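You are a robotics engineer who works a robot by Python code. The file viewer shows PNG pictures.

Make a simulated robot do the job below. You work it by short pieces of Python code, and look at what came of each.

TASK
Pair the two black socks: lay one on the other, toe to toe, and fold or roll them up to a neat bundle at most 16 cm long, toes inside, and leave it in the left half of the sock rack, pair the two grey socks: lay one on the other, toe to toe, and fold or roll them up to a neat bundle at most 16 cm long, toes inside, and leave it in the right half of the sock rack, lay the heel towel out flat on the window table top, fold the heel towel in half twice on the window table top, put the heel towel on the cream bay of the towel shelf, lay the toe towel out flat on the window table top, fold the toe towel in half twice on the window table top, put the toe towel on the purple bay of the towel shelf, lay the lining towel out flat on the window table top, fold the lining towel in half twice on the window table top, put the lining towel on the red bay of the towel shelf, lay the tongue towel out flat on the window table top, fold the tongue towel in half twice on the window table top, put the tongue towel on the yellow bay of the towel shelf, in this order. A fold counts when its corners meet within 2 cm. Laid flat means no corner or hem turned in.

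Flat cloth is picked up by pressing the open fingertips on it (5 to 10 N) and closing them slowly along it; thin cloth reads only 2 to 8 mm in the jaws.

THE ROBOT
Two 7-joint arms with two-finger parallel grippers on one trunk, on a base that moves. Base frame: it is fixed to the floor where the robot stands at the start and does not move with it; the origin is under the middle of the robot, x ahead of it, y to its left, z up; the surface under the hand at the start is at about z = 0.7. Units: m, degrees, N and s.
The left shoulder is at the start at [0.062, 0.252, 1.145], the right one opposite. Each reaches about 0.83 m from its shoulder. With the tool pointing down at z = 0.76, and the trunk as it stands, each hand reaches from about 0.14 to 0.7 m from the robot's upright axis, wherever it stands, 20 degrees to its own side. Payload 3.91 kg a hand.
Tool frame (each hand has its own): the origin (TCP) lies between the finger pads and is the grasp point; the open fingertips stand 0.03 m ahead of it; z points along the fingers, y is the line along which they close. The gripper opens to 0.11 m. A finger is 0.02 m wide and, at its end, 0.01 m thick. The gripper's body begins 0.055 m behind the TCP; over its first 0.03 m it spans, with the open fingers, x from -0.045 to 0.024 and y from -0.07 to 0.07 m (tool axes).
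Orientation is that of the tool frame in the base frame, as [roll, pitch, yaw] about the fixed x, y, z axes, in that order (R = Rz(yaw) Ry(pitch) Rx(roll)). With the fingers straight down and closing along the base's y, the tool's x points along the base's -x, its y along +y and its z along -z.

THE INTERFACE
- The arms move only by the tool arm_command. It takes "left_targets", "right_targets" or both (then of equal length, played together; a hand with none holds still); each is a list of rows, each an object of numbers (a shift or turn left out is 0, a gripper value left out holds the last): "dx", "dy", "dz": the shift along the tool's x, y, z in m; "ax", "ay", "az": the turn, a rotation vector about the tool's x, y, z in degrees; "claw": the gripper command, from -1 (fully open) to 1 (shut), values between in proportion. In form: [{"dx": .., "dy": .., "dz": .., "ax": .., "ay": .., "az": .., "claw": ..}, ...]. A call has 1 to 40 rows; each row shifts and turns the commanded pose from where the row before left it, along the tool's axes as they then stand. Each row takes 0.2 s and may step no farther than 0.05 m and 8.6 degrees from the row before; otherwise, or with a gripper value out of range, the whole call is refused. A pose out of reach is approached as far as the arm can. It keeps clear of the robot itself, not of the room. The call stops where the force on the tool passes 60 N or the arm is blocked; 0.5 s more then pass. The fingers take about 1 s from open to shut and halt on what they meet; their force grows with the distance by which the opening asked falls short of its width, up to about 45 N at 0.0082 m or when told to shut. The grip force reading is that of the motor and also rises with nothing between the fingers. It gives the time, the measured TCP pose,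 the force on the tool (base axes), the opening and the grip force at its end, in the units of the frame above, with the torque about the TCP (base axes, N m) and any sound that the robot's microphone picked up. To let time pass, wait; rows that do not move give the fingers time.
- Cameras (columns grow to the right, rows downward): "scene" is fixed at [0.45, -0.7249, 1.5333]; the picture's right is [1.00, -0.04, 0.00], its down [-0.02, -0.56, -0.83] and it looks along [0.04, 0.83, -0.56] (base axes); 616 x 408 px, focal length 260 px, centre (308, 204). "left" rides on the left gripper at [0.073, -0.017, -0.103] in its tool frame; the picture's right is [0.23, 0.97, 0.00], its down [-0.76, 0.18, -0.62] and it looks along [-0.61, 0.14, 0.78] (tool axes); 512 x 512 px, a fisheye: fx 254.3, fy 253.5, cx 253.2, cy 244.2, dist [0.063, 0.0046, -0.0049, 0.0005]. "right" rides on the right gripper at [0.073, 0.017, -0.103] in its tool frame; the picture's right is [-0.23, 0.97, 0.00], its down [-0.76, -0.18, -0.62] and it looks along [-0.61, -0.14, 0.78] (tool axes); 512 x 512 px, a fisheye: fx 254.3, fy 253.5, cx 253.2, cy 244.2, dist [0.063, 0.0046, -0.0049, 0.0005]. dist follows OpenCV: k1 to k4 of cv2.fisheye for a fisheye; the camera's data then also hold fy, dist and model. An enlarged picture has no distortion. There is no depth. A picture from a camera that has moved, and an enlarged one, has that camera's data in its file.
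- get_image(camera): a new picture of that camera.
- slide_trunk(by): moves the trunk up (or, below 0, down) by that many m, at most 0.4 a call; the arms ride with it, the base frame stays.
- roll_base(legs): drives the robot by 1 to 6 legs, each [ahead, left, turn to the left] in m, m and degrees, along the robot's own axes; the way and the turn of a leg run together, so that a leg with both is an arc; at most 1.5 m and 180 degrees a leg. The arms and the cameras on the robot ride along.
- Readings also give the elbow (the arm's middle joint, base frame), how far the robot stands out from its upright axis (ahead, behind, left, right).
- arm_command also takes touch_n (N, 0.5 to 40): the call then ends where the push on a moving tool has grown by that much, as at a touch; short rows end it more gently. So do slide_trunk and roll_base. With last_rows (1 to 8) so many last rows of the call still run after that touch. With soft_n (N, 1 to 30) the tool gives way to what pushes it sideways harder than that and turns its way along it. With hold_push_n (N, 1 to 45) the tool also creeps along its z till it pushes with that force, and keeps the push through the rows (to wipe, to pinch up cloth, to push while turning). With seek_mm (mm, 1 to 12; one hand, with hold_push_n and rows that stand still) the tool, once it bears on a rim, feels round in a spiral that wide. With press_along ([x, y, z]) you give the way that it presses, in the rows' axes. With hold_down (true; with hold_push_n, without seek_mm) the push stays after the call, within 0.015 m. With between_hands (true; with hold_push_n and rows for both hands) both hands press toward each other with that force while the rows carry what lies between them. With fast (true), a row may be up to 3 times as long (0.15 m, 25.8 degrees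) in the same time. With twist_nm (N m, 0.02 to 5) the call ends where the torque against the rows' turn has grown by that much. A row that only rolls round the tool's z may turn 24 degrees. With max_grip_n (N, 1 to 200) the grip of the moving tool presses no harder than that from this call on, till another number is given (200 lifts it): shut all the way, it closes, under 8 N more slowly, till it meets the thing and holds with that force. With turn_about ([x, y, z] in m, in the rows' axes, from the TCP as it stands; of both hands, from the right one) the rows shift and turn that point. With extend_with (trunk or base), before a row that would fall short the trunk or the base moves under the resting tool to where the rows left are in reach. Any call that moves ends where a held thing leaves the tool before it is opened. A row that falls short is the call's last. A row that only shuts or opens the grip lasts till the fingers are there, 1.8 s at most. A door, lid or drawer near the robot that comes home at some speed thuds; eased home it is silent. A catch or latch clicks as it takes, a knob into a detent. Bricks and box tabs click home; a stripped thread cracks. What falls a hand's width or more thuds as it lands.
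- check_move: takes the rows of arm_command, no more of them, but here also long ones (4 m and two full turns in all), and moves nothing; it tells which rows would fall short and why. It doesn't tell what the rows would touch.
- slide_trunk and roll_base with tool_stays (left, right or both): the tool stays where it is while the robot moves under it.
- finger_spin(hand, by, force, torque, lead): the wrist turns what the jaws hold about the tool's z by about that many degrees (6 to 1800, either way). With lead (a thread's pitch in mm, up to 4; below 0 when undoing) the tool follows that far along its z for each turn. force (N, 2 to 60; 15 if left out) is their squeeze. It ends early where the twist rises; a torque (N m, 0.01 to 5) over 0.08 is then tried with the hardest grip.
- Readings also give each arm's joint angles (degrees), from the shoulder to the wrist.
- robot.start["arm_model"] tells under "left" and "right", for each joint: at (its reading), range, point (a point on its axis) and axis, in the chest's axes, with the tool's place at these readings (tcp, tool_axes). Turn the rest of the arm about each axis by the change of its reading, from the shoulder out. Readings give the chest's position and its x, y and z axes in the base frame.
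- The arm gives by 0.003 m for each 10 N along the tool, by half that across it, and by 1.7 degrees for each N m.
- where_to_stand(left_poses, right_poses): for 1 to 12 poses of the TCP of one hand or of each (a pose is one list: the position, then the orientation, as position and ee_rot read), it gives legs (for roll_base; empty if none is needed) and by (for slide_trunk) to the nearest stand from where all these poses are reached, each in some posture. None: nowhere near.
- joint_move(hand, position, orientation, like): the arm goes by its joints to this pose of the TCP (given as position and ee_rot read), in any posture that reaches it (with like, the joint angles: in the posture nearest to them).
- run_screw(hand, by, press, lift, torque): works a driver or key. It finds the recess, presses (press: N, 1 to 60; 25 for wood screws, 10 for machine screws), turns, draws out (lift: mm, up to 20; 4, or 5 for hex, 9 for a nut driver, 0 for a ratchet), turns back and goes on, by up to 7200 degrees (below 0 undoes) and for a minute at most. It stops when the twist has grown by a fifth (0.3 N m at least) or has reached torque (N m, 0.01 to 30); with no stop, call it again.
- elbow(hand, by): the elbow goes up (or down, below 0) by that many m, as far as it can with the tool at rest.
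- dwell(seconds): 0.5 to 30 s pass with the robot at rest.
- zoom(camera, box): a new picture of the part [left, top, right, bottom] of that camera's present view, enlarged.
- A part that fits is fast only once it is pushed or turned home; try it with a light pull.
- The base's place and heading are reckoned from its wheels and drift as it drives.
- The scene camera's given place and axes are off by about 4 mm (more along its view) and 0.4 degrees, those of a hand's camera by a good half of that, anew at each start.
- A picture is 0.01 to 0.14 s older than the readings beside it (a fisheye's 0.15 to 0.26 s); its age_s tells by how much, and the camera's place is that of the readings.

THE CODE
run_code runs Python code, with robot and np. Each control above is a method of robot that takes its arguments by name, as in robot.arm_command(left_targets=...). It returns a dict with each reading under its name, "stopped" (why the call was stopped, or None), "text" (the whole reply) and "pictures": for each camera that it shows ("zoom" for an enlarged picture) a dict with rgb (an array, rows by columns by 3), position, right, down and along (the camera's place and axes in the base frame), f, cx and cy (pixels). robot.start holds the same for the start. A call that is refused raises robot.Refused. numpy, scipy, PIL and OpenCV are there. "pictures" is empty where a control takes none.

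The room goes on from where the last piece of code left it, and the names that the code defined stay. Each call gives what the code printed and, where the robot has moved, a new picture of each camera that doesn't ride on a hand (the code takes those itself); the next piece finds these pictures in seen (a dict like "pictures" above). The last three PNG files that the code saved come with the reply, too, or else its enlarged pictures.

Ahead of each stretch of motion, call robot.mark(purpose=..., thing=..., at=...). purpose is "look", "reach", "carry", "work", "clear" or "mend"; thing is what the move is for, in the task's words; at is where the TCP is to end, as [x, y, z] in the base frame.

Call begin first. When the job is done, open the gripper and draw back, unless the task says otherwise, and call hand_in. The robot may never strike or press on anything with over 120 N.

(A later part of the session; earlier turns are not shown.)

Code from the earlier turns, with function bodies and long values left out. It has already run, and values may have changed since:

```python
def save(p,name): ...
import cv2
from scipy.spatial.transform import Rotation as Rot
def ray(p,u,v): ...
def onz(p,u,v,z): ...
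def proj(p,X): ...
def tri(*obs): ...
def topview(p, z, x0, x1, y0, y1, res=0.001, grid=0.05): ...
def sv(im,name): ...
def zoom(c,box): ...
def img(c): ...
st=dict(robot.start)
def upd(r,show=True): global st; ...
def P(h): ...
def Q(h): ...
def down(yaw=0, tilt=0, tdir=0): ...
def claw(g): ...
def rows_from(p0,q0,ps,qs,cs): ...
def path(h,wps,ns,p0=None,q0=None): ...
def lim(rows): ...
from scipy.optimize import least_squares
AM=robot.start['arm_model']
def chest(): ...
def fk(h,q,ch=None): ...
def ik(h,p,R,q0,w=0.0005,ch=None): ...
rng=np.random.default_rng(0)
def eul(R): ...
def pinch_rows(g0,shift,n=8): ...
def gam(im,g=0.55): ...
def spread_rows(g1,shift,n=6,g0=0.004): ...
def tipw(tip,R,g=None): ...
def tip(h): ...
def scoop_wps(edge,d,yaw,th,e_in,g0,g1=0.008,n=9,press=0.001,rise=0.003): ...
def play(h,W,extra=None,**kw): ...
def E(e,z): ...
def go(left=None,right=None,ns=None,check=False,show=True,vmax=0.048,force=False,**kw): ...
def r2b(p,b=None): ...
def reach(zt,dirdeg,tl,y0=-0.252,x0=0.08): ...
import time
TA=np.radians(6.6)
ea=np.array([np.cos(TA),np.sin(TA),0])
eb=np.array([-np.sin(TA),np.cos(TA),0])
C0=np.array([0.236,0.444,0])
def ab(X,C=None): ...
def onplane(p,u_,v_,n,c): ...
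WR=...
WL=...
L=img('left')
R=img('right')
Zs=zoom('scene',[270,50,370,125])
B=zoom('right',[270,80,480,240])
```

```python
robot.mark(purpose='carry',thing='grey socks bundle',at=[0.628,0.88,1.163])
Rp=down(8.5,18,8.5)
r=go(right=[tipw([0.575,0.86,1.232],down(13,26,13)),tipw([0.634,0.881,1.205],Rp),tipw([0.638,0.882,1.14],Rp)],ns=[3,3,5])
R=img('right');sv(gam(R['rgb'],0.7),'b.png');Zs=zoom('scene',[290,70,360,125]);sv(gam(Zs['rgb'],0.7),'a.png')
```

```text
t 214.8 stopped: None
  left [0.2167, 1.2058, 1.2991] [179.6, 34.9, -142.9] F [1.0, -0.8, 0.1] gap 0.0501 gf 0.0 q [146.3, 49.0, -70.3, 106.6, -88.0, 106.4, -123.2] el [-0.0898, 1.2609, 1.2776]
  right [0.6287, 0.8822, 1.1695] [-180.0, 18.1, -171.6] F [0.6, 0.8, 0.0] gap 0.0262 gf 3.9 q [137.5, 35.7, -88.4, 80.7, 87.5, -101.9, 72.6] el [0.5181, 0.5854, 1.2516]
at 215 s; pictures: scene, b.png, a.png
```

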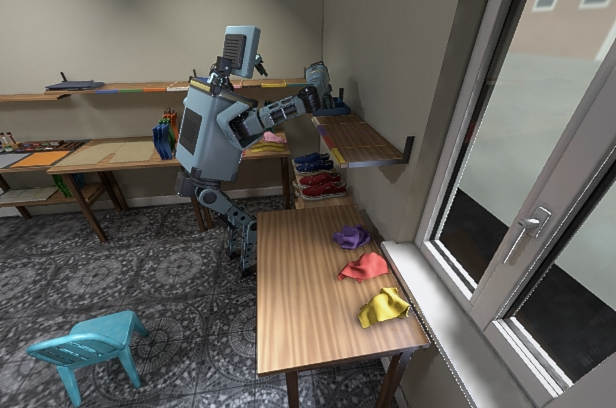

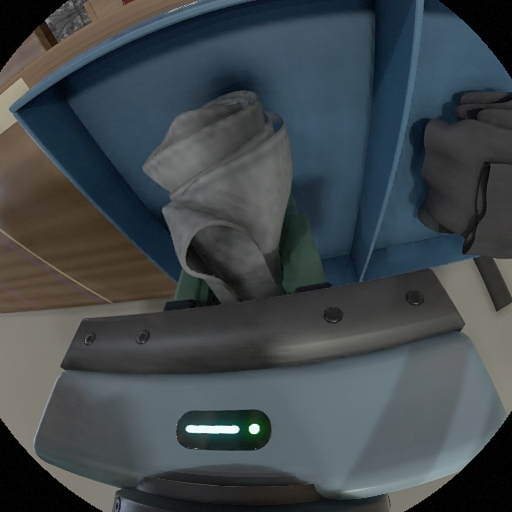

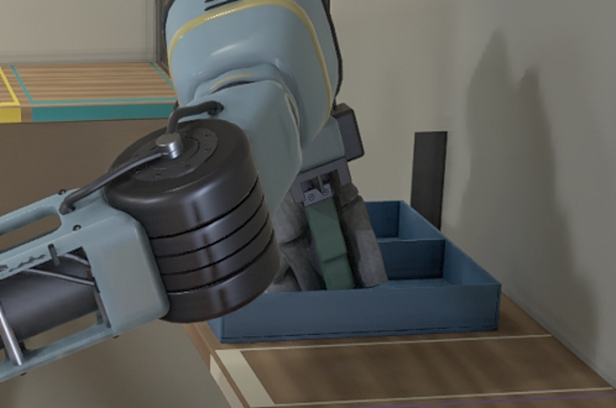

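```python
t1=np.array([0.638,0.881,1.13])
r=go(right=[tipw(t1,Rp),tipw(t1,Rp,0.04),tipw(t1,Rp,0.058),tipw(t1,Rp,0.078),tipw(t1,Rp,0.1),tipw(t1,Rp)],ns=[1,1,1,1,1,1],show=False)
robot.mark(purpose='clear',thing='grey socks bundle',at=[0.56,0.87,1.26])
r=go(right=[tipw(t1+[-0.018,-0.003,0.06],Rp),tipw([0.575,0.872,1.24],down(8.5,24,8.5))],ns=[4,3])
R=img('right');sv(gam(R['rgb'],0.7),'b.png');Zs=zoom('scene',[290,70,360,125]);sv(gam(Zs['rgb'],0.6),'a.png');B=zoom('right',[140,80,380,290]);sv(gam(B['rgb'],0.7),'c.png')
```

```text
t 223.3 stopped: None
  left [0.2164, 1.2057, 1.2992] [179.6, 34.9, -142.9] F [-0.2, -0.7, 0.1] gap 0.0501 gf 0.1 q [146.5, 48.9, -70.2, 106.5, -87.9, 106.5, -123.2] el [-0.0901, 1.2599, 1.2773]
  right [0.5634, 0.8683, 1.2674] [179.9, 23.9, -171.5] F [0.3, 0.2, -0.6] gap 0.1005 gf 0.0 q [149.0, 33.7, -86.1, 86.0, 92.1, -110.2, 78.9] el [0.4952, 0.5804, 1.3079]
at 223 s; pictures: scene, b.png, a.png, c.png
```

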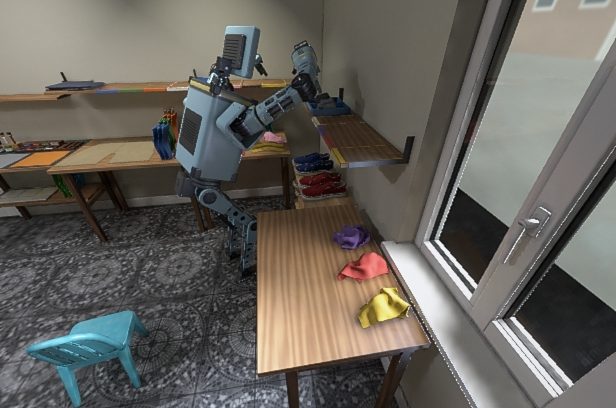

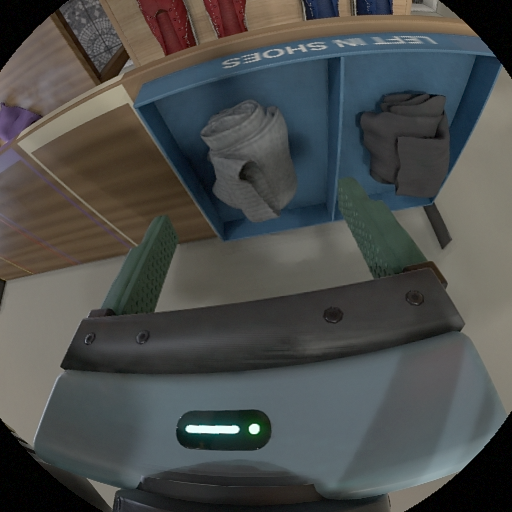

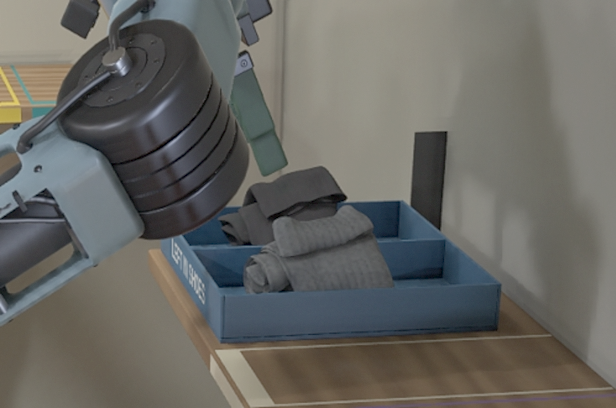

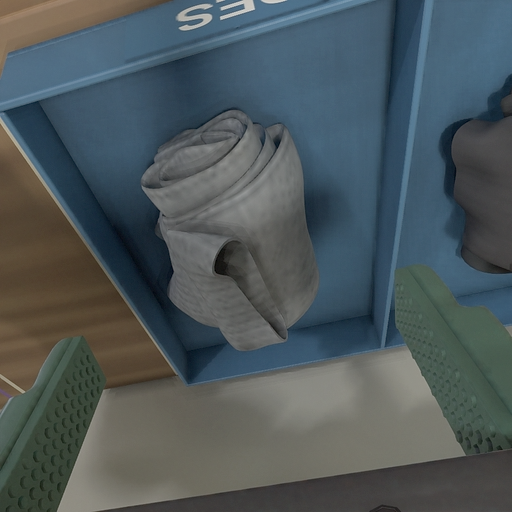

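```python
Zb=zoom('scene',[160,20,340,290])
im=gam(Zb['rgb'],0.7).copy()
cp,cR=chest()
def drawbox(im,p,o,R,lo,hi,col):
    cs=[o+R@np.array([x,y,z]) for x in(lo[0],hi[0]) for y in(lo[1],hi[1]) for z in(lo[2],hi[2])];uv=proj(p,np.array(cs))
    for i in range(8):
        for k in(1,2,4):
            if not i&k: cv2.line(im,tuple(int(x) for x in uv[i]),tuple(int(x) for x in uv[i|k]),col,1,cv2.LINE_AA)
Zb=zoom('scene',[165,55,335,215]);im=gam(Zb['rgb'],0.7).copy();im=cv2.resize(im,None,fx=2,fy=2,interpolation=cv2.INTER_CUBIC)
Z2=dict(Zb);Z2['f']*=2;Z2['cx']=Z2['cx']*2+0.5;Z2['cy']=Z2['cy']*2+0.5
drawbox(im,Z2,cp+[-0.0,-0.025,0],cR,[-0.14,-0.18,-0.36],[0.12,0.18,0.10],(255,0,0))
a,b,pts=fk('right',st['right_joint angles'])
for p_ in pts: cv2.circle(im,tuple(int(x) for x in proj(Z2,p_+[0,-0.025,0])),4,(255,255,0),-1)
sv(im,'a.png');print(st['chest axes'])
sv(gam(zoom('scene',[170,165,280,290])['rgb'],0.6),'b.png')
```

```text
[[0.7097, 0.5528, -0.4366], [-0.6146, 0.7889, -0.0001], [0.3444, 0.2684, 0.8996]]
at 223 s; pictures: a.png, b.png
```

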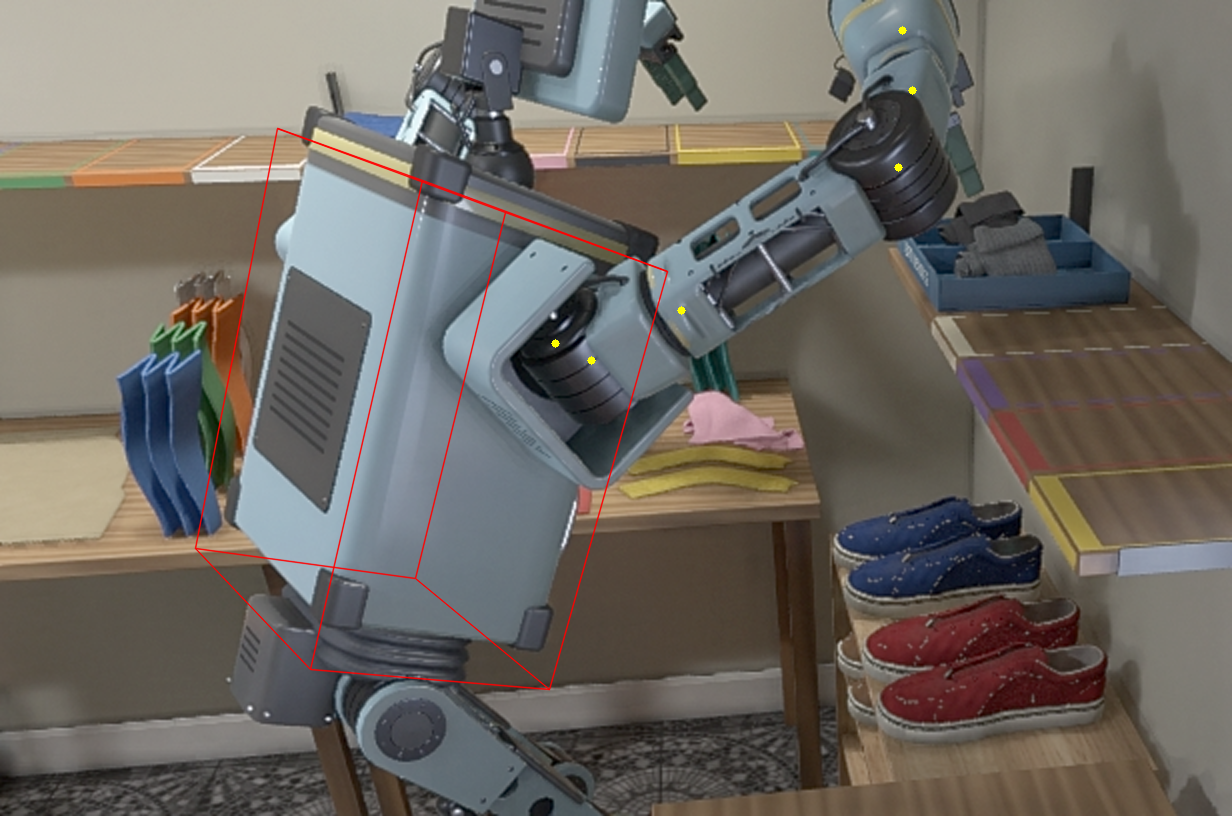

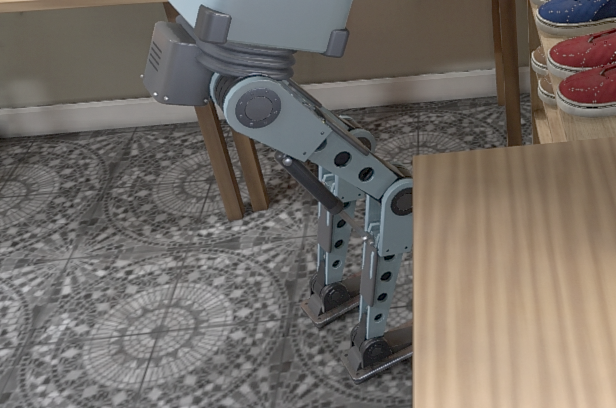

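```python
hd=st['robot x, y, heading'][2]
def lowest(x,y,hand='right'):
    lo,hi=-0.15,0.3;by=None
    for i in range(8):
        m=(lo+hi)/2
        r=robot.where_to_stand(**{hand+'_poses':[r2b([x,y,m])+eul(down(hd))]})
        if r['legs']==[]: hi=m;by=r['by']
        else: lo=m
    return round(hi,4),by
D=[]
for x,y in((0.1,-0.3),(0.25,-0.3),(0.4,-0.3),(0.55,-0.3),(0.65,-0.3),(0.25,-0.5),(0.25,-0.65),(-0.1,-0.4),(0.45,-0.5)):
    z,by=lowest(x,y);D.append((x,y,z));print(x,y,z,by)
```

```text
0.1 -0.3 0.1242 -0.4
0.25 -0.3 -0.0428 -0.4
0.4 -0.3 0.1014 -0.4
0.55 -0.3 0.2244 -0.4
0.65 -0.3 0.3 None
0.25 -0.5 0.1084 -0.4
0.25 -0.65 0.2332 -0.4
-0.1 -0.4 0.1242 -0.4
0.45 -0.5 0.2068 -0.4
at 223 s; pictures: scene
```

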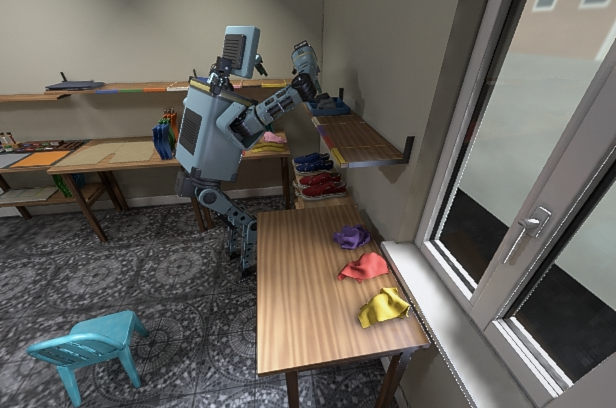

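```python
from scipy.optimize import minimize
BOX={'top':([0,-0.8,0.668],[0.55,0.004,0.70]),'apron':([0.10,-0.03,0.60],[0.46,-0.008,0.67]),'fleg':([0.066,-0.043,0],[0.106,0,0.67]),'bleg':([0.456,-0.042,0],[0.496,0.001,0.67]),
 'rack':([0.265,0.091,0],[0.58,0.76,0.62]),'shoes':([0.275,0.14,0.6],[0.56,0.74,0.72]),'wall':([0.59,-1,0],[0.9,1.5,2]),'far':([-1.4,0.775,0.66],[0.255,1.3,0.70]),'floor':([-3,-3,-1],[3,3,0])}
BL=np.array([b[0] for b in BOX.values()]);BH=np.array([b[1] for b in BOX.values()]);BN=list(BOX)
def sdf(X):
    d=np.maximum(BL[None]-X[:,None],X[:,None]-BH[None]);return np.linalg.norm(np.maximum(d,0),axis=2)+np.minimum(d.max(2),0)
def frames(h,q,ch):
    m=AM[h];R=np.eye(3);t=np.zeros(3);F=[];cp,cR=ch
    for i in range(7):
        a=AX[h][i];p=PT[h][i];th=np.radians(q[i]-m['at'][i]);K=np.array([[0,-a[2],a[1]],[a[2],0,-a[0]],[-a[1],a[0],0]])
        Ri=np.eye(3)+np.sin(th)*K+(1-np.cos(th))*K@K
        t=R@(p-Ri@p)+t;R=R@Ri;F.append((cR@R,cp+cR@t))
    return F
AX={h:np.array(AM[h]['axis'])/np.linalg.norm(AM[h]['axis'],axis=1)[:,None] for h in AM};PT={h:np.array(AM[h]['point']) for h in AM}
def spheres(h):
    p=PT[h];a=AX[h];S=[]
    sg=-1 if h=='right' else 1
    x1=a[1];z1=np.cross(x1,[0,1,0])
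    for sx in(-1,0,1):
        for sz in(-1,0,1):
            if sx or sz:
                for yy in(0.0,0.06): S.append((0,p[1]+0.07*(sx*x1+sz*z1)+[0,sg*yy,0],0.02,'cowl'))
    ua=(p[2]-p[1])/np.linalg.norm(p[2]-p[1]);e=p[3]
    for s in np.linspace(0,1,7): S.append((2,p[2]+(e-p[2])*s,0.052,'upper'))
    for s in(-1,1): S.append((2,e+s*0.02*a[3],0.058,'elbow'))
    for s in np.linspace(0,1,7): S.append((4,p[4]+(p[5]-p[4])*s,0.056 if s<0.9 else 0.05,'fore'))
    T=np.array(AM[h]['tool_axes']);tc=np.array(AM[h]['tcp'])
    def tp(x,y,z): return tc+x*T[0]+y*T[1]+z*T[2]
    S+= [(6,tp(0,0,z),0.042,'wrist') for z in(-0.16,-0.13,-0.105)]
    S+= [(6,tp(x,y,-0.075),0.018,'body') for x in(-0.03,0.008) for y in(-0.052,0,0.052)]
    S+= [(6,tp(0.078,-0.017*sg,-0.112),0.022,'cam')]
    S+= [(6,tp(0,y,z),0.011,'finger') for y in(-0.02,0.02) for z in(-0.04,-0.01)]
    return np.array([s[0] for s in S]),np.array([s[1] for s in S]),np.array([s[2] for s in S]),[s[3] for s in S]
SP={h:spheres(h) for h in AM}
def armpts(h,q,ch):
    F=frames(h,q,ch);J,X,r,n=SP[h];W=np.array([F[j][0]@x+F[j][1] for j,x in zip(J,X)])
    Rt=F[6][0]@np.array(AM[h]['tool_axes']).T;tc=F[6][0]@np.array(AM[h]['tcp'])+F[6][1]
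    return W,r,n,tc,Rt
CROUCH=dict(x=0.135,z=0.752,pitch=40,knee=0.25)
def chest_at(b,C=None):
    C=C or CROUCH;Rz=Rot.from_euler('z',b[2],degrees=True).as_matrix()
    return np.array([b[0],b[1],0])+Rz@np.array([C['x'],0,C['z']]),Rz@Rot.from_euler('y',C['pitch'],degrees=True).as_matrix()
CB=np.array([[x,y,z] for x in(-0.11,0.085) for y in(-0.14,0.14) for z in(-0.3,-0.2,-0.1,0,0.085)])
def bodypts(b,C=None):
    C=C or CROUCH;cp,cR=chest_at(b,C);Rz=Rot.from_euler('z',b[2],degrees=True).as_matrix()
    Lg=np.array([[C['knee'],y,0.33] for y in(-0.14,0.14)]+[[0.08,y,0.07] for y in(-0.14,0.14)])
    return np.vstack([cp+CB@cR.T,np.array([b[0],b[1],0])+Lg@Rz.T]),np.array([0.025]*len(CB)+[0.06]*4),['chest']*len(CB)+['knee']*2+['foot']*2
def clear(h,b,q,verbose=False,C=None):
    W,r,n,tc,Rt=armpts(h,q,chest_at(b,C));W2,r2,n2=bodypts(b,C)
    D=sdf(np.vstack([W,W2]))-np.concatenate([r,r2])[:,None];D[len(W):,BN.index('floor')]=1;N=n+n2
    D[[i for i,x in enumerate(N) if x=='finger'],BN.index('floor')]=1
    if verbose:
        o={}
        for i,x in enumerate(N):
            for j,y in enumerate(BN):
                if D[i,j]<0.05: o[x+'/'+y]=min(o.get(x+'/'+y,1),round(float(D[i,j]),3))
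        print(sorted(o.items(),key=lambda t:t[1]))
    return D,tc,Rt
def opt(h,target,x0,C=None):
    rg=np.array(AM[h]['range'])
    def un(x): return [x[0],x[1],x[2]*100],x[3:10]*100
    def cons(x):
        b,q=un(x);D,tc,Rt=clear(h,b,q,C=C);return D.min(1)-x[10]
    def eq(x):
        b,q=un(x);W,r,n,tc,Rt=armpts(h,q,chest_at(b,C));return tc+0.03*Rt[:,2]-target
    s=minimize(lambda x:-x[10],x0,method='SLSQP',constraints=[dict(type='ineq',fun=cons),dict(type='eq',fun=eq)],bounds=[(-1,1),(-1,1),(-2,2)]+[((a+3)/100,(b-3)/100) for a,b in rg]+[(-0.2,0.1)],options=dict(maxiter=120))
    return s.x,np.abs(eq(s.x)).max(),cons(s.x).min()+s.x[10]
t=time.time();res=[]
for i in range(14):
    x0=np.array([-0.12,0.28,0.3,0.6,rng.uniform(0.1,0.5),rng.uniform(-1.4,1.4),0.15,rng.uniform(-1.4,1.4),0,rng.uniform(-1.5,1.5),-0.02])
    x,e,c=opt('right',np.array([0.512,-0.135,0.008]),x0)
    if e<2e-3: res.append((c,x))
res.sort(key=lambda t:-t[0])
for c,x in res[:5]: print(round(c,3),x[:2].round(3),(x[2:10]*100).round(0));clear('right',[x[0],x[1],x[2]*100],x[3:10]*100,True)
print(time.time()-t)
```

```text
0.018 [-0.1    0.274] [ 30.  37.  27.   8.  25.   7.  -3. -48.]
[('cowl/top', 0.018), ('upper/apron', 0.018), ('upper/rack', 0.018), ('elbow/rack', 0.018), ('wrist/bleg', 0.018), ('knee/rack', 0.018), ('body/bleg', 0.019), ('fore/bleg', 0.02), ('cowl/shoes', 0.022), ('cowl/fleg', 0.025), ('cowl/apron', 0.03), ('cowl/rack', 0.031), ('upper/top', 0.035), ('body/floor', 0.045)]
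0.018 [-0.099  0.275] [ 30.  38.  27.   8.  23. -98.   1.  54.]
[('cowl/top', 0.018), ('upper/apron', 0.018), ('upper/rack', 0.018), ('elbow/rack', 0.018), ('knee/rack', 0.018), ('cowl/shoes', 0.022), ('wrist/bleg', 0.023), ('body/bleg', 0.023), ('cowl/fleg', 0.025), ('fore/bleg', 0.026), ('cowl/apron', 0.03), ('cowl/rack', 0.031), ('upper/top', 0.034), ('body/floor', 0.043)]
0.018 [-0.099  0.274] [ 30.  38.  27.  10.  22. -59.   3. 143.]
[('cowl/top', 0.018), ('upper/apron', 0.018), ('upper/rack', 0.018), ('elbow/rack', 0.018), ('body/bleg', 0.018), ('cam/bleg', 0.018), ('knee/rack', 0.018), ('cowl/shoes', 0.023), ('cowl/fleg', 0.025), ('wrist/bleg', 0.026), ('cowl/apron', 0.03), ('fore/bleg', 0.03), ('cowl/rack', 0.031), ('upper/top', 0.034)]
0.017 [-0.098  0.274] [  29.   39.   27.   20.   23. -103.   10.  -95.]
[('cowl/top', 0.017), ('upper/apron', 0.017), ('upper/rack', 0.017), ('elbow/rack', 0.017), ('body/bleg', 0.017), ('cam/bleg', 0.017), ('knee/rack', 0.017), ('cowl/shoes', 0.023), ('cowl/fleg', 0.024), ('cowl/apron', 0.029), ('fore/bleg', 0.03), ('wrist/bleg', 0.031), ('cowl/rack', 0.032), ('upper/top', 0.034), ('body/floor', 0.048)]
0.017 [-0.098  0.274] [29. 39. 27. 17. 21. 99. -8. 67.]
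[('cowl/top', 0.017), ('upper/apron', 0.017), ('upper/rack', 0.017), ('elbow/rack', 0.017), ('body/bleg', 0.017), ('cam/bleg', 0.017), ('knee/rack', 0.017), ('cowl/shoes', 0.023), ('cowl/fleg', 0.024), ('cowl/apron', 0.029), ('cowl/rack', 0.032), ('wrist/bleg', 0.032), ('upper/top', 0.033), ('fore/bleg', 0.034), ('body/floor', 0.045)]
14.12292742729187
at 223 s; pictures: none, as the robot has not moved
```

```python
def setframe(c,ang):
    global C0,TA,ea,eb,RT
    C0=np.array([c[0],c[1],0.]);TA=np.radians(ang);ea=np.array([np.cos(TA),np.sin(TA),0]);eb=np.array([-np.sin(TA),np.cos(TA),0]);RT=np.array([ea,eb,[0,0,1]]).T
setframe([0.232,0.448],8.4)
def t2b(p): return C0+RT@np.array(p,float)
def chestT():
    cp,cR=chest();return RT.T@(cp-C0),RT.T@cR
def baseT():
    b=st['robot x, y, heading'];d=RT.T@(np.array([b[0],b[1],0])-C0);return [d[0],d[1],b[2]-np.degrees(TA)]
BOX['shelf']=([0.345,-0.335,1.095],[0.62,0.61,1.12]);BOX['srack']=([0.35,0.29,1.12],[0.58,0.6,1.2])
BL=np.array([b[0] for b in BOX.values()]);BH=np.array([b[1] for b in BOX.values()]);BN=list(BOX)
def armclear(h,q,ch):
    W,r,n,tc,Rt=armpts(h,q,ch);D=sdf(W)-r[:,None];D[[i for i,x in enumerate(n) if x=='finger'],BN.index('floor')]=1
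    i,j=np.unravel_index(D.argmin(),D.shape);return round(float(D.min()),3),n[i]+'/'+BN[j],tc,Rt,W
def sim(h,qs,ch=None,n=8):
    ch=ch or chestT()
    for qa,qb in zip(qs[:-1],qs[1:]):
        for s in np.linspace(0,1,n+1)[1:]:
            q=np.array(qa)+(np.array(qb)-np.array(qa))*s;c,w,tc,Rt,W=armclear(h,q,ch)
            print(q.round(0),c,w,'tcp',tc.round(2),'z',Rt[:,2].round(2),'el',fk(h,q,ch)[2][3].round(2))
print(baseT())
q0=st['right_joint angles']
sim('right',[q0,[125,45,-75,125,85,-100,75],[50,40,-35,125,75,-100,70],[5,25,-10,95,80,-70,70]],n=5)
```

```text
[np.float64(-0.18899184138546174), np.float64(0.3014422728977017), np.float64(29.6)]
[ 144.   36.  -84.   94.   91. -108.   78.] 0.027 finger/srack tcp [0.38 0.38 1.23] z [ 0.4   0.03 -0.92] el [0.29 0.09 1.29]
[ 139.   38.  -82.  102.   89. -106.   77.] -0.009 finger/srack tcp [0.36 0.38 1.19] z [ 0.39  0.06 -0.92] el [0.3  0.08 1.26]
[ 135.   40.  -79.  109.   88. -104.   77.] -0.004 finger/srack tcp [0.34 0.38 1.16] z [ 0.38  0.1  -0.92] el [0.31 0.07 1.24]
[ 130.   43.  -77.  117.   86. -102.   76.] -0.0 body/srack tcp [0.32 0.37 1.13] z [ 0.36  0.14 -0.92] el [0.31 0.06 1.22]
[ 125.   45.  -75.  125.   85. -100.   75.] 0.005 elbow/shelf tcp [0.29 0.37 1.1 ] z [ 0.34  0.19 -0.92] el [0.31 0.05 1.19]
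[ 110.   44.  -67.  125.   83. -100.   74.] -0.03 elbow/shelf tcp [0.28 0.38 1.05] z [ 0.19  0.21 -0.96] el [0.32 0.05 1.13]
[  95.   43.  -59.  125.   81. -100.   73.] -0.022 elbow/shelf tcp [0.26 0.38 1.  ] z [ 0.03  0.22 -0.97] el [0.31 0.05 1.07]
[  80.   42.  -51.  125.   79. -100.   72.] 0.009 fore/shelf tcp [0.24 0.37 0.95] z [-0.12  0.24 -0.96] el [0.28 0.04 1.01]
[  65.   41.  -43.  125.   77. -100.   71.] 0.03 fore/shelf tcp [0.22 0.36 0.9 ] z [-0.25  0.25 -0.94] el [0.25 0.02 0.95]
[  50.   40.  -35.  125.   75. -100.   70.] 0.062 fore/shelf tcp [0.19 0.33 0.85] z [-0.37  0.25 -0.9 ] el [0.2  0.   0.91]
[ 41.  37. -30. 119.  76. -94.  70.] 0.098 fore/shelf tcp [0.19 0.34 0.81] z [-0.47  0.36 -0.81] el [ 0.16 -0.01  0.89]
[ 32.  34. -25. 113.  77. -88.  70.] 0.058 body/shoes tcp [0.18 0.34 0.77] z [-0.53  0.47 -0.71] el [ 0.12 -0.01  0.87]
[ 23.  31. -20. 107.  78. -82.  70.] 0.035 body/shoes tcp [0.17 0.33 0.72] z [-0.53  0.57 -0.63] el [ 0.08 -0.02  0.85]
[ 14.  28. -15. 101.  79. -76.  70.] 0.016 fore/shoes tcp [0.15 0.3  0.67] z [-0.49  0.65 -0.58] el [ 0.03 -0.04  0.85]
[  5.  25. -10.  95.  80. -70.  70.] 0.022 fore/top tcp [0.12 0.26 0.61] z [-0.42  0.71 -0.56] el [-0.02 -0.05  0.85]
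at 223 s; pictures: none, as the robot has not moved
```

```python
def selfclear(W,r,n,ch,b,knee=(0.14,0.40),hip=(-0.13,0.72)):
    cp,cR=ch;idx=[i for i,x in enumerate(n) if x not in('cowl',) and not(x=='upper' and i<19)]
    Lc=(W[idx]-cp)@cR;d=np.maximum(np.array([-0.135,-0.165,-0.33])-Lc,Lc-np.array([0.11,0.165,0.11]))
    dc=np.linalg.norm(np.maximum(d,0),axis=1)+np.minimum(d.max(1),0)-r[idx]
    Rz=Rot.from_euler('z',b[2],degrees=True).as_matrix();Lb=(W[idx]-[b[0],b[1],0])@Rz
    out=[dc]
    for A_,B_ in(([hip[0],-0.14,hip[1]],[knee[0],-0.14,knee[1]]),([knee[0],-0.14,knee[1]],[-0.04,-0.14,0.06]),([-0.06,-0.14,0.0],[0.06,-0.14,0.0])):
        A_=np.array(A_);B_=np.array(B_);s=np.clip((Lb-A_)@(B_-A_)/((B_-A_)@(B_-A_)),0,1)
        out.append(np.linalg.norm(Lb-A_-s[:,None]*(B_-A_),axis=1)-0.06-r[idx])
    return np.min(out,0)
def allclear(h,q,ch,b,**k):
    W,r,n,tc,Rt=armpts(h,q,ch);D=sdf(W)-r[:,None];D[[i for i,x in enumerate(n) if x=='finger'],BN.index('floor')]=1
    return np.concatenate([D.min(1),selfclear(W,r,n,ch,b,**k)+0.015]),tc,Rt
def optpath(h,qa,qb,vias,ch,b,m=0.05,n=5,**k):
    rg=np.array(AM[h]['range'])
    def f(x):
        qs=[np.array(qa)]+list(x.reshape(-1,7))+[np.array(qb)];out=[]
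        for A_,B_ in zip(qs[:-1],qs[1:]):
            out.append((B_-A_)*0.004)
            for s in np.linspace(0,1,n+1)[1:]: out.append(np.maximum(0,m-allclear(h,A_+(B_-A_)*s,ch,b,**k)[0])*30)
        return np.concatenate(out)
    s=least_squares(f,np.array(vias,float).ravel(),bounds=(np.tile(rg[:,0]+4,len(vias)),np.tile(rg[:,1]-4,len(vias))),max_nfev=40,diff_step=1e-3)
    return s.x.reshape(-1,7)
def downT(yaw=0,tilt=0,tdir=0): return down(yaw,tilt,tdir)
ch=chestT();bT=baseT()
for yaw in(0,-35,30,-60):
  for like in([-10,25,-10,95,80,-70,70],[0,50,-40,95,80,-60,70]):
    qK2,e=ik('right',np.array([0.13,0.115,0.54]),down(yaw,12,-30),like,ch=ch)
    print(yaw,qK2,e,armclear('right',qK2,ch)[:2],allclear('right',qK2,ch,bT)[0].min().round(3),fk('right',qK2,ch)[2][3].round(2))
```

```text
0 [ -4.7  31.8 -23.8 105.6   0.2 -65.5  66.6] 0.0 (0.029, 'fore/top') 0.029 [-0.04 -0.09  0.88]
0 [  5.   43.8 -41.7 105.6   3.7 -65.   83.4] 0.0 (0.031, 'fore/top') 0.031 [ 0.03 -0.11  0.9 ]
-35 [ -8.6  21.  -12.5 105.6  -2.6 -65.2  88.2] 0.0 (0.031, 'fore/top') 0.031 [-0.09 -0.06  0.87]
-35 [ -1.8  36.5 -29.8 105.6   1.5 -65.4 107.8] 0.0 (0.029, 'fore/top') 0.029 [-0.01 -0.1   0.89]
30 [ -0.2  38.7 -32.9 105.6   2.1 -65.3  45.8] 0.0 (0.03, 'fore/top') 0.03 [ 0.   -0.11  0.89]
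30 [ 10.9  47.7 -50.7 105.6   5.  -64.5  60.1] 0.0 (0.034, 'fore/top') 0.034 [ 0.06 -0.11  0.91]
-60 [-10.1  11.8  -4.2 105.6  -4.8 -64.6 102.1] 0.0 (0.036, 'fore/top') 0.036 [-0.13 -0.03  0.86]
-60 [ -6.1  28.8 -20.4 105.6  -0.6 -65.5 122.8] 0.0 (0.03, 'fore/top') 0.03 [-0.05 -0.09  0.88]
at 223 s; pictures: none, as the robot has not moved
```

```python
qK2,e=ik('right',np.array([0.125,0.125,0.54]),down(-35,12,-30),[-9,16,-8,105,-3,-65,88],ch=ch);print(qK2,armclear('right',qK2,ch)[:2])
v1,e1=ik('right',np.array([0.2,0.33,1.15]),down(0,15,10),[140,40,-90,125,90,-110,80],ch=ch)
v2,e2=ik('right',np.array([0.17,0.15,0.74]),down(-15,0,0),[60,70,-80,125,50,-60,80],ch=ch);print(v1,e1,v2,e2)
V=optpath('right',q0,qK2,[v1,v2],ch,bT,m=0.055)
sim('right',[q0,*V,qK2],n=6)
print([min(allclear('right',a+(b-a)*s,ch,bT)[0].min() for s in np.linspace(0,1,10)).round(3) for a,b in zip([np.array(q0),*V],[*V,qK2])])
```

```text
[ -8.9  17.  -10.8 105.8  -4.8 -65.7  85.3] (0.036, 'fore/top')
[ 146.6   42.3  -82.9  129.9  111.1 -100.8  118.4] 0.0 [ 55.5  75.3 -79.2 138.1  42.8 -71.  114.2] 0.0
[ 145.   44.  -77.   95.   97. -109.   79.] 0.057 finger/srack tcp [0.37 0.33 1.26] z [ 0.31  0.16 -0.94] el [0.29 0.04 1.28]
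[ 140.   54.  -68.  104.  102. -107.   79.] 0.059 finger/srack tcp [0.35 0.28 1.26] z [ 0.26  0.29 -0.92] el [ 0.28 -0.02  1.25]
[ 136.   65.  -58.  113.  107. -106.   80.] 0.054 elbow/shelf tcp [0.32 0.23 1.26] z [ 0.25  0.38 -0.89] el [ 0.26 -0.07  1.22]
[ 131.   75.  -49.  122.  113. -105.   80.] 0.063 elbow/shelf tcp [0.29 0.19 1.25] z [ 0.28  0.44 -0.86] el [ 0.23 -0.12  1.19]
[ 127.   85.  -40.  131.  118. -103.   80.] 0.094 elbow/shelf tcp [0.25 0.15 1.24] z [ 0.33  0.44 -0.84] el [ 0.19 -0.16  1.18]
[ 122.   96.  -31.  140.  123. -102.   81.] 0.141 elbow/shelf tcp [0.21 0.12 1.21] z [ 0.4   0.38 -0.83] el [ 0.13 -0.19  1.17]
[ 104.   91.  -35.  140.  115. -100.   81.] 0.095 finger/shelf tcp [0.24 0.15 1.14] z [ 0.2   0.26 -0.95] el [ 0.17 -0.17  1.17]
[ 86.  86. -40. 140. 107. -97.  81.] 0.047 body/shelf tcp [0.24 0.16 1.04] z [-0.03  0.13 -0.99] el [ 0.19 -0.15  1.15]
[ 68.  81. -44. 140.  99. -95.  81.] 0.034 fore/shelf tcp [0.21 0.16 0.94] z [-0.25 -0.   -0.97] el [ 0.2  -0.14  1.11]
[ 50.  76. -49. 140.  91. -93.  82.] 0.077 fore/shelf tcp [0.14 0.14 0.85] z [-0.46 -0.12 -0.88] el [ 0.19 -0.14  1.06]
[ 32.  72. -53. 140.  83. -90.  82.] 0.117 elbow/shelf tcp [0.04 0.11 0.8 ] z [-0.65 -0.22 -0.73] el [ 0.17 -0.14  1.02]
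[ 13.  67. -58. 140.  75. -88.  82.] 0.093 body/top tcp [-0.08  0.08  0.78] z [-0.79 -0.28 -0.54] el [ 0.12 -0.16  0.99]
[ 10.  59. -50. 134.  61. -84.  83.] 0.081 body/top tcp [-0.05  0.13  0.72] z [-0.67 -0.12 -0.74] el [ 0.09 -0.14  0.96]
[  6.  50. -42. 129.  48. -80.  83.] 0.095 body/top tcp [-0.    0.17  0.67] z [-0.49  0.03 -0.87] el [ 0.06 -0.13  0.92]
[  2.  42. -34. 123.  35. -77.  84.] 0.087 fore/top tcp [0.04 0.19 0.63] z [-0.29  0.11 -0.95] el [ 0.02 -0.11  0.9 ]
[ -1.  34. -26. 117.  22. -73.  84.] 0.068 fore/top tcp [0.09 0.2  0.6 ] z [-0.09  0.12 -0.99] el [-0.02 -0.09  0.88]
[ -5.  25. -19. 112.   8. -69.  85.] 0.051 fore/top tcp [0.12 0.17 0.57] z [ 0.08  0.04 -1.  ] el [-0.06 -0.07  0.87]
[ -9.  17. -11. 106.  -5. -66.  85.] 0.036 fore/top tcp [0.13 0.13 0.54] z [ 0.18 -0.1  -0.98] el [-0.11 -0.05  0.87]
[np.float64(0.054), np.float64(0.04), np.float64(0.036)]
at 223 s; pictures: none, as the robot has not moved
```

```python
def emul(h,wps,ns,q=None,ch=None,b=None,verbose=True,**k):
    ch=ch or chestT();b=b or baseT();q=np.array(st[h+'_joint angles'] if q is None else q,float)
    p0,R0_,_=fk(h,q,ch);rows=path(h,wps,ns,p0,R0_);p=p0;R_=R0_;out=[]
    for r_ in rows:
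        p=p+R_.apply([r_['dx'],r_['dy'],r_['dz']]);R_=R_*Rot.from_rotvec([r_['ax'],r_['ay'],r_['az']],degrees=True)
        q,e=ik(h,p,R_,q,w=0.002,ch=ch);c,w,tc,Rt,W=armclear(h,q,ch);out.append(q)
        if verbose: print(q.round(0),e,c,w,'self',selfclear(W,SP[h][2],SP[h][3],ch,b,**k).min().round(3),tc.round(2),'el',fk(h,q,ch)[2][3].round(2))
    return out
WT=[([0.27,0.21,1.23],down(-8,22,10)),([0.235,0.18,0.98],down(-20,0,0)),([0.195,0.16,0.78],down(-30,0,0))]
qs=emul('right',WT,[5,6,5])
def TW(W): return [(t2b(w[0]),Rot.from_matrix(RT)*w[1])+tuple(w[2:]) for w in W]
go(right=TW(WT),ns=[5,6,5],check=True)
```

```text
[ 151.   41.  -84.   98.   96. -112.   85.] 0.0 0.063 finger/srack self 0.171 [0.36 0.33 1.27] el [0.28 0.05 1.3 ]
[ 152.   48.  -82.  107.  101. -114.   91.] 0.0 0.063 finger/srack self 0.188 [0.33 0.29 1.26] el [0.27 0.01 1.29]
[ 154.   55.  -81.  115.  105. -114.   95.] 0.0 0.071 finger/srack self 0.159 [0.3  0.25 1.25] el [ 0.26 -0.03  1.28]
[ 155.   60.  -80.  121.  108. -114.   99.] 0.0 0.087 finger/srack self 0.139 [0.28 0.22 1.24] el [ 0.25 -0.05  1.27]
[ 155.   63.  -79.  126.  110. -114.  102.] 0.0 0.099 finger/srack self 0.123 [0.27 0.21 1.23] el [ 0.24 -0.07  1.26]
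[ 154.   66.  -80.  128.  113. -113.  105.] 0.0 0.092 elbow/shelf self 0.112 [0.26 0.2  1.21] el [ 0.24 -0.08  1.25]
[ 151.   69.  -82.  132.  113. -110.  108.] 0.0 0.08 elbow/shelf self 0.096 [0.26 0.2  1.17] el [ 0.24 -0.09  1.23]
[ 147.   73.  -85.  137.  111. -106.  110.] 0.0 0.07 elbow/shelf self 0.085 [0.25 0.19 1.13] el [ 0.23 -0.1   1.21]
[ 141.   76.  -89.  141.  106. -101.  111.] 0.0 0.057 body/shelf self 0.09 [0.25 0.19 1.08] el [ 0.23 -0.12  1.19]
[135.  79. -94. 143. 101. -96. 112.] 0.0 0.046 body/shelf self 0.108 [0.24 0.18 1.03] el [ 0.22 -0.12  1.18]
[130.  80. -99. 144.  95. -91. 113.] 0.0 0.054 fore/shelf self 0.125 [0.23 0.18 0.98] el [ 0.22 -0.13  1.16]
[ 123.   81. -102.  144.   88.  -86.  115.] 0.452 0.048 fore/shelf self 0.14 [0.23 0.18 0.94] el [ 0.22 -0.13  1.15]
[ 116.   81. -104.  144.   80.  -82.  117.] 0.622 0.047 fore/shelf self 0.151 [0.22 0.17 0.9 ] el [ 0.22 -0.13  1.14]
[ 109.   80. -107.  144.   70.  -77.  122.] 0.332 0.052 fore/shelf self 0.158 [0.21 0.17 0.86] el [ 0.22 -0.13  1.13]
[ 103.   79. -111.  143.   61.  -72.  127.] 0.0 0.057 elbow/shelf self 0.164 [0.2  0.16 0.82] el [ 0.22 -0.13  1.12]
[  98.   76. -114.  140.   53.  -68.  132.] 0.0 0.049 elbow/shelf self 0.174 [0.19 0.16 0.78] el [ 0.23 -0.12  1.1 ]
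[6, 7, 5] right hand would fall short: row 14, 15, 16, 17 (row 14: joint 4 at its end (1 is at the shoulder); short by 0.02 m and 1.0 degrees; another posture of the arm reaches the last pose; with extend_with the robot looks for a place from which the rows are in reach)
at 223 s; pictures: scene
```

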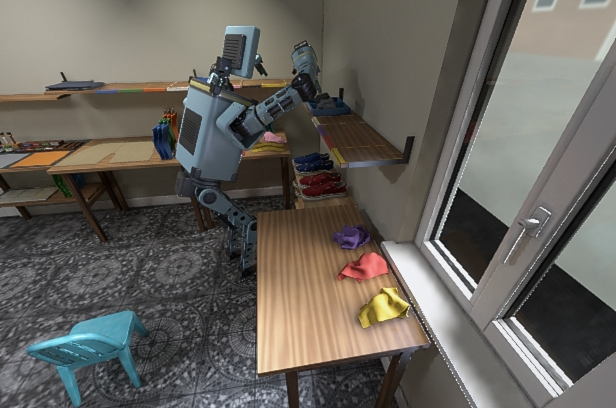

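```python
WT=[([0.265,0.25,1.23],down(-8,22,10)),([0.225,0.245,0.98],down(-18,0,0)),([0.185,0.225,0.78],down(-25,4,180))]
qs=emul('right',WT,[5,6,5])
go(right=TW(WT),ns=[5,6,5],check=True)
```

```text
[ 150.   40.  -84.   97.   96. -112.   86.] 0.0 0.063 finger/srack self 0.167 [0.36 0.33 1.27] el [0.28 0.05 1.3 ]
[ 152.   46.  -82.  106.  101. -113.   92.] 0.0 0.063 finger/srack self 0.182 [0.33 0.3  1.26] el [0.27 0.02 1.3 ]
[ 153.   50.  -81.  113.  105. -113.   98.] 0.0 0.07 finger/srack self 0.162 [0.3  0.28 1.25] el [ 0.26 -0.01  1.29]
[ 154.   54.  -80.  119.  108. -113.  102.] 0.0 0.08 finger/srack self 0.138 [0.28 0.26 1.24] el [ 0.26 -0.03  1.29]
[ 154.   56.  -80.  124.  110. -112.  106.] 0.0 0.087 finger/srack self 0.12 [0.26 0.25 1.23] el [ 0.26 -0.04  1.28]
[ 152.   57.  -81.  126.  112. -110.  110.] 0.0 0.088 finger/srack self 0.108 [0.26 0.25 1.21] el [ 0.26 -0.04  1.27]
[ 149.   59.  -82.  130.  112. -107.  114.] 0.0 0.082 body/srack self 0.09 [0.25 0.25 1.17] el [ 0.26 -0.05  1.26]
[ 145.   61.  -85.  134.  110. -102.  117.] 0.0 0.064 body/srack self 0.078 [0.24 0.25 1.13] el [ 0.26 -0.05  1.24]
[139.  63. -89. 138. 106. -98. 119.] 0.0 0.047 elbow/shelf self 0.083 [0.24 0.25 1.08] el [ 0.27 -0.06  1.22]
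[133.  64. -93. 140. 101. -93. 121.] 0.0 0.031 elbow/shelf self 0.103 [0.23 0.25 1.03] el [ 0.27 -0.06  1.2 ]
[128.  65. -97. 140.  96. -88. 122.] 0.0 0.021 elbow/shelf self 0.122 [0.22 0.24 0.98] el [ 0.27 -0.06  1.18]
[ 122.   65. -101.  142.   88.  -84.  125.] 0.0 0.015 elbow/shelf self 0.13 [0.22 0.24 0.94] el [ 0.27 -0.06  1.16]
[ 117.   65. -105.  142.   81.  -81.  128.] 0.0 0.013 fore/shelf self 0.141 [0.21 0.24 0.9 ] el [ 0.28 -0.06  1.14]
[ 112.   64. -108.  141.   74.  -77.  130.] 0.0 0.01 elbow/shelf self 0.152 [0.2  0.24 0.86] el [ 0.28 -0.06  1.12]
[ 106.   63. -112.  139.   67.  -73.  132.] 0.0 0.005 elbow/shelf self 0.163 [0.19 0.23 0.82] el [ 0.28 -0.05  1.11]
[ 101.   62. -114.  136.   61.  -69.  134.] 0.0 0.004 elbow/shelf self 0.172 [0.18 0.23 0.78] el [ 0.27 -0.05  1.09]
[5, 7, 5] every row is in reach
at 223 s; pictures: scene
```

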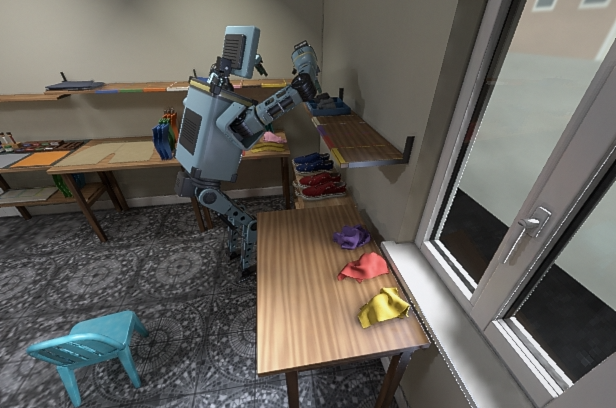

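```python
WT=[([0.27,0.16,1.23],down(-12,22,0),0.045),([0.245,0.11,0.98],down(-22,0,0)),([0.205,0.12,0.80],down(-30,8,180))]
qs=emul('right',WT,[6,6,5])
go(right=TW(WT),ns=[6,6,5],check=True)
```

```text
[ 151.   42.  -84.   97.   96. -113.   85.] 0.0 0.064 finger/srack self 0.171 [0.36 0.32 1.27] el [0.28 0.05 1.3 ]
[ 153.   49.  -83.  106.  100. -115.   90.] 0.0 0.063 finger/srack self 0.189 [0.34 0.28 1.26] el [0.27 0.   1.29]
[ 157.   55.  -85.  113.  104. -115.   93.] 0.0 0.072 finger/srack self 0.169 [0.31 0.24 1.26] el [ 0.25 -0.03  1.29]
[ 162.   61.  -88.  119.  108. -115.   95.] 0.0 0.094 finger/srack self 0.151 [0.29 0.2  1.25] el [ 0.24 -0.07  1.28]
[ 167.   66.  -91.  124.  111. -115.   97.] 0.0 0.116 finger/srack self 0.14 [0.28 0.18 1.24] el [ 0.22 -0.09  1.27]
[ 170.   70.  -93.  127.  112. -115.   98.] 0.0 0.118 elbow/shelf self 0.133 [0.27 0.16 1.23] el [ 0.21 -0.11  1.26]
[ 170.   74.  -94.  130.  114. -115.  100.] 0.0 0.109 elbow/shelf self 0.129 [0.26 0.15 1.21] el [ 0.21 -0.12  1.24]
[ 167.   79.  -96.  134.  114. -114.  101.] 0.0 0.093 finger/shelf self 0.121 [0.26 0.13 1.17] el [ 0.2  -0.14  1.22]
[ 164.   85. -100.  138.  110. -111.  101.] 0.0 0.075 finger/shelf self 0.118 [0.26 0.13 1.13] el [ 0.19 -0.15  1.19]
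[ 159.   90. -104.  142.  105. -107.  101.] 0.0 0.048 body/shelf self 0.127 [0.25 0.12 1.07] el [ 0.17 -0.17  1.16]
[ 154.   95. -110.  143.   99. -102.  100.] 0.0 0.036 body/shelf self 0.142 [0.25 0.11 1.02] el [ 0.16 -0.18  1.14]
[ 149.   97. -116.  144.   94.  -97.  100.] 0.0 0.049 body/shelf self 0.154 [0.24 0.11 0.98] el [ 0.15 -0.18  1.13]
[ 145.   97. -121.  144.   88.  -92.  101.] 0.0 0.052 fore/shelf self 0.162 [0.24 0.11 0.94] el [ 0.15 -0.18  1.13]
[ 141.   96. -126.  143.   82.  -86.  103.] 0.0 0.053 fore/shelf self 0.169 [0.23 0.11 0.91] el [ 0.15 -0.18  1.13]
[ 136.   94. -131.  142.   78.  -80.  105.] 0.0 0.06 fore/shelf self 0.176 [0.22 0.11 0.87] el [ 0.16 -0.18  1.13]
[ 132.   90. -136.  140.   73.  -72.  109.] 0.0 0.071 fore/shelf self 0.182 [0.21 0.12 0.83] el [ 0.17 -0.17  1.13]
[ 127.   85. -139.  137.   70.  -65.  114.] 0.0 0.065 fore/shelf self 0.188 [0.21 0.12 0.8 ] el [ 0.2  -0.15  1.13]
[7, 7, 5] every row is in reach
at 223 s; pictures: scene
```

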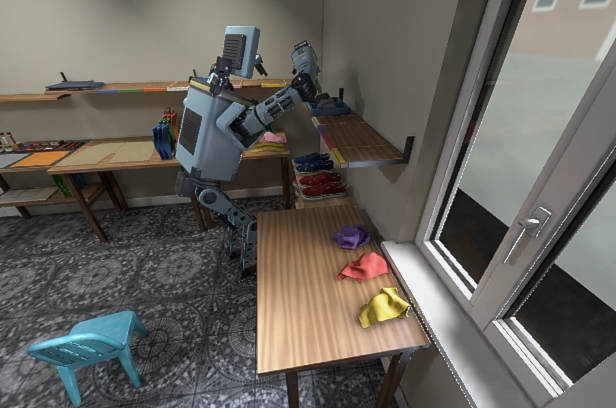

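```python
robot.mark(purpose='reach',thing='heel towel',at=[float(x) for x in t2b([0.495,-0.125,0.033])])
r=go(right=TW(WT),ns=[7,7,5])
R=img('right');sv(gam(R['rgb'],0.7),'b.png');print(R['position'],ab(R['position']))
```

```text
t 227.5 stopped: None
  left [0.2167, 1.2057, 1.2992] [179.6, 34.9, -142.9] F [0.6, 0.5, -0.1] gap 0.0501 gf 0.0 q [146.5, 48.9, -70.3, 106.5, -88.0, 106.5, -123.2] el [-0.0901, 1.2599, 1.2773]
  right [0.4172, 0.5965, 0.8007] [-175.7, -6.9, 158.2] F [0.0, 0.1, 0.2] gap 0.0454 gf 0.0 q [106.5, 86.1, -117.2, 137.3, 69.7, -67.6, 113.4] el [0.4426, 0.3206, 1.1239]
[0.3678 0.6429 0.9116] [0.163 0.173 0.912]
at 227 s; pictures: scene, b.png
```

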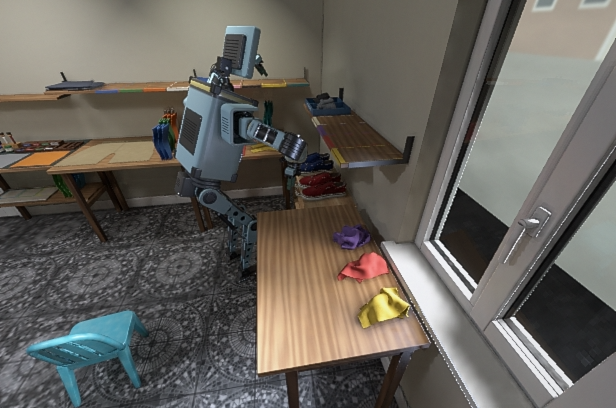

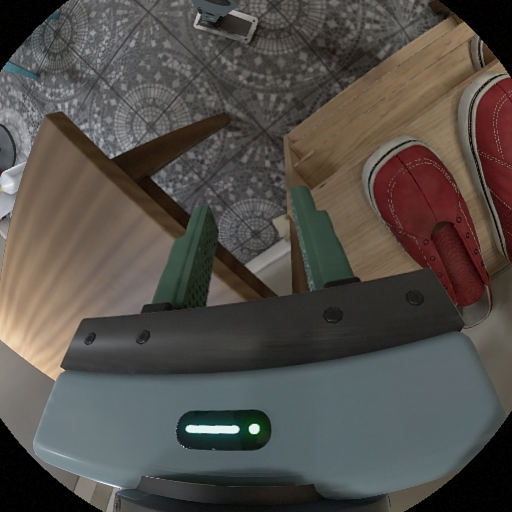

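```python
def overlay(p,names=('top','apron','fleg','bleg','rack'),sc=2,g=0.6):
    im=cv2.resize(gam(p['rgb'],g),None,fx=sc,fy=sc,interpolation=cv2.INTER_CUBIC)
    cols=[(255,0,0),(0,255,0),(0,255,255),(255,255,0),(255,0,255),(0,128,255),(255,128,0)]
    for nm,col in zip(names,cols):
        lo,hi=BOX[nm];cs=[np.array([x,y,z]) for x in(lo[0],hi[0]) for y in(lo[1],hi[1]) for z in(lo[2],hi[2])]
        for i in range(8):
            for k in(1,2,4):
                if not i&k:
                    X=np.array([t2b(cs[i]+(cs[i|k]-cs[i])*s) for s in np.linspace(0,1,30)]);D=X-p['position'];ok=(D@p['along'])/np.linalg.norm(D,axis=1)>0.3
                    uv=proj(p,X[ok])*sc+(sc-1)/2
                    if len(uv)>1: cv2.polylines(im,[np.clip(uv,-5000,5000).astype(np.int32)],False,col,1,cv2.LINE_AA)
    return im
Rn=R
Bn=zoom('right',[30,80,400,310]);sv(overlay(Bn),'a.png');sv(overlay(R)[:700],'b.png')
```

```text
at 227 s; pictures: a.png, b.png
```

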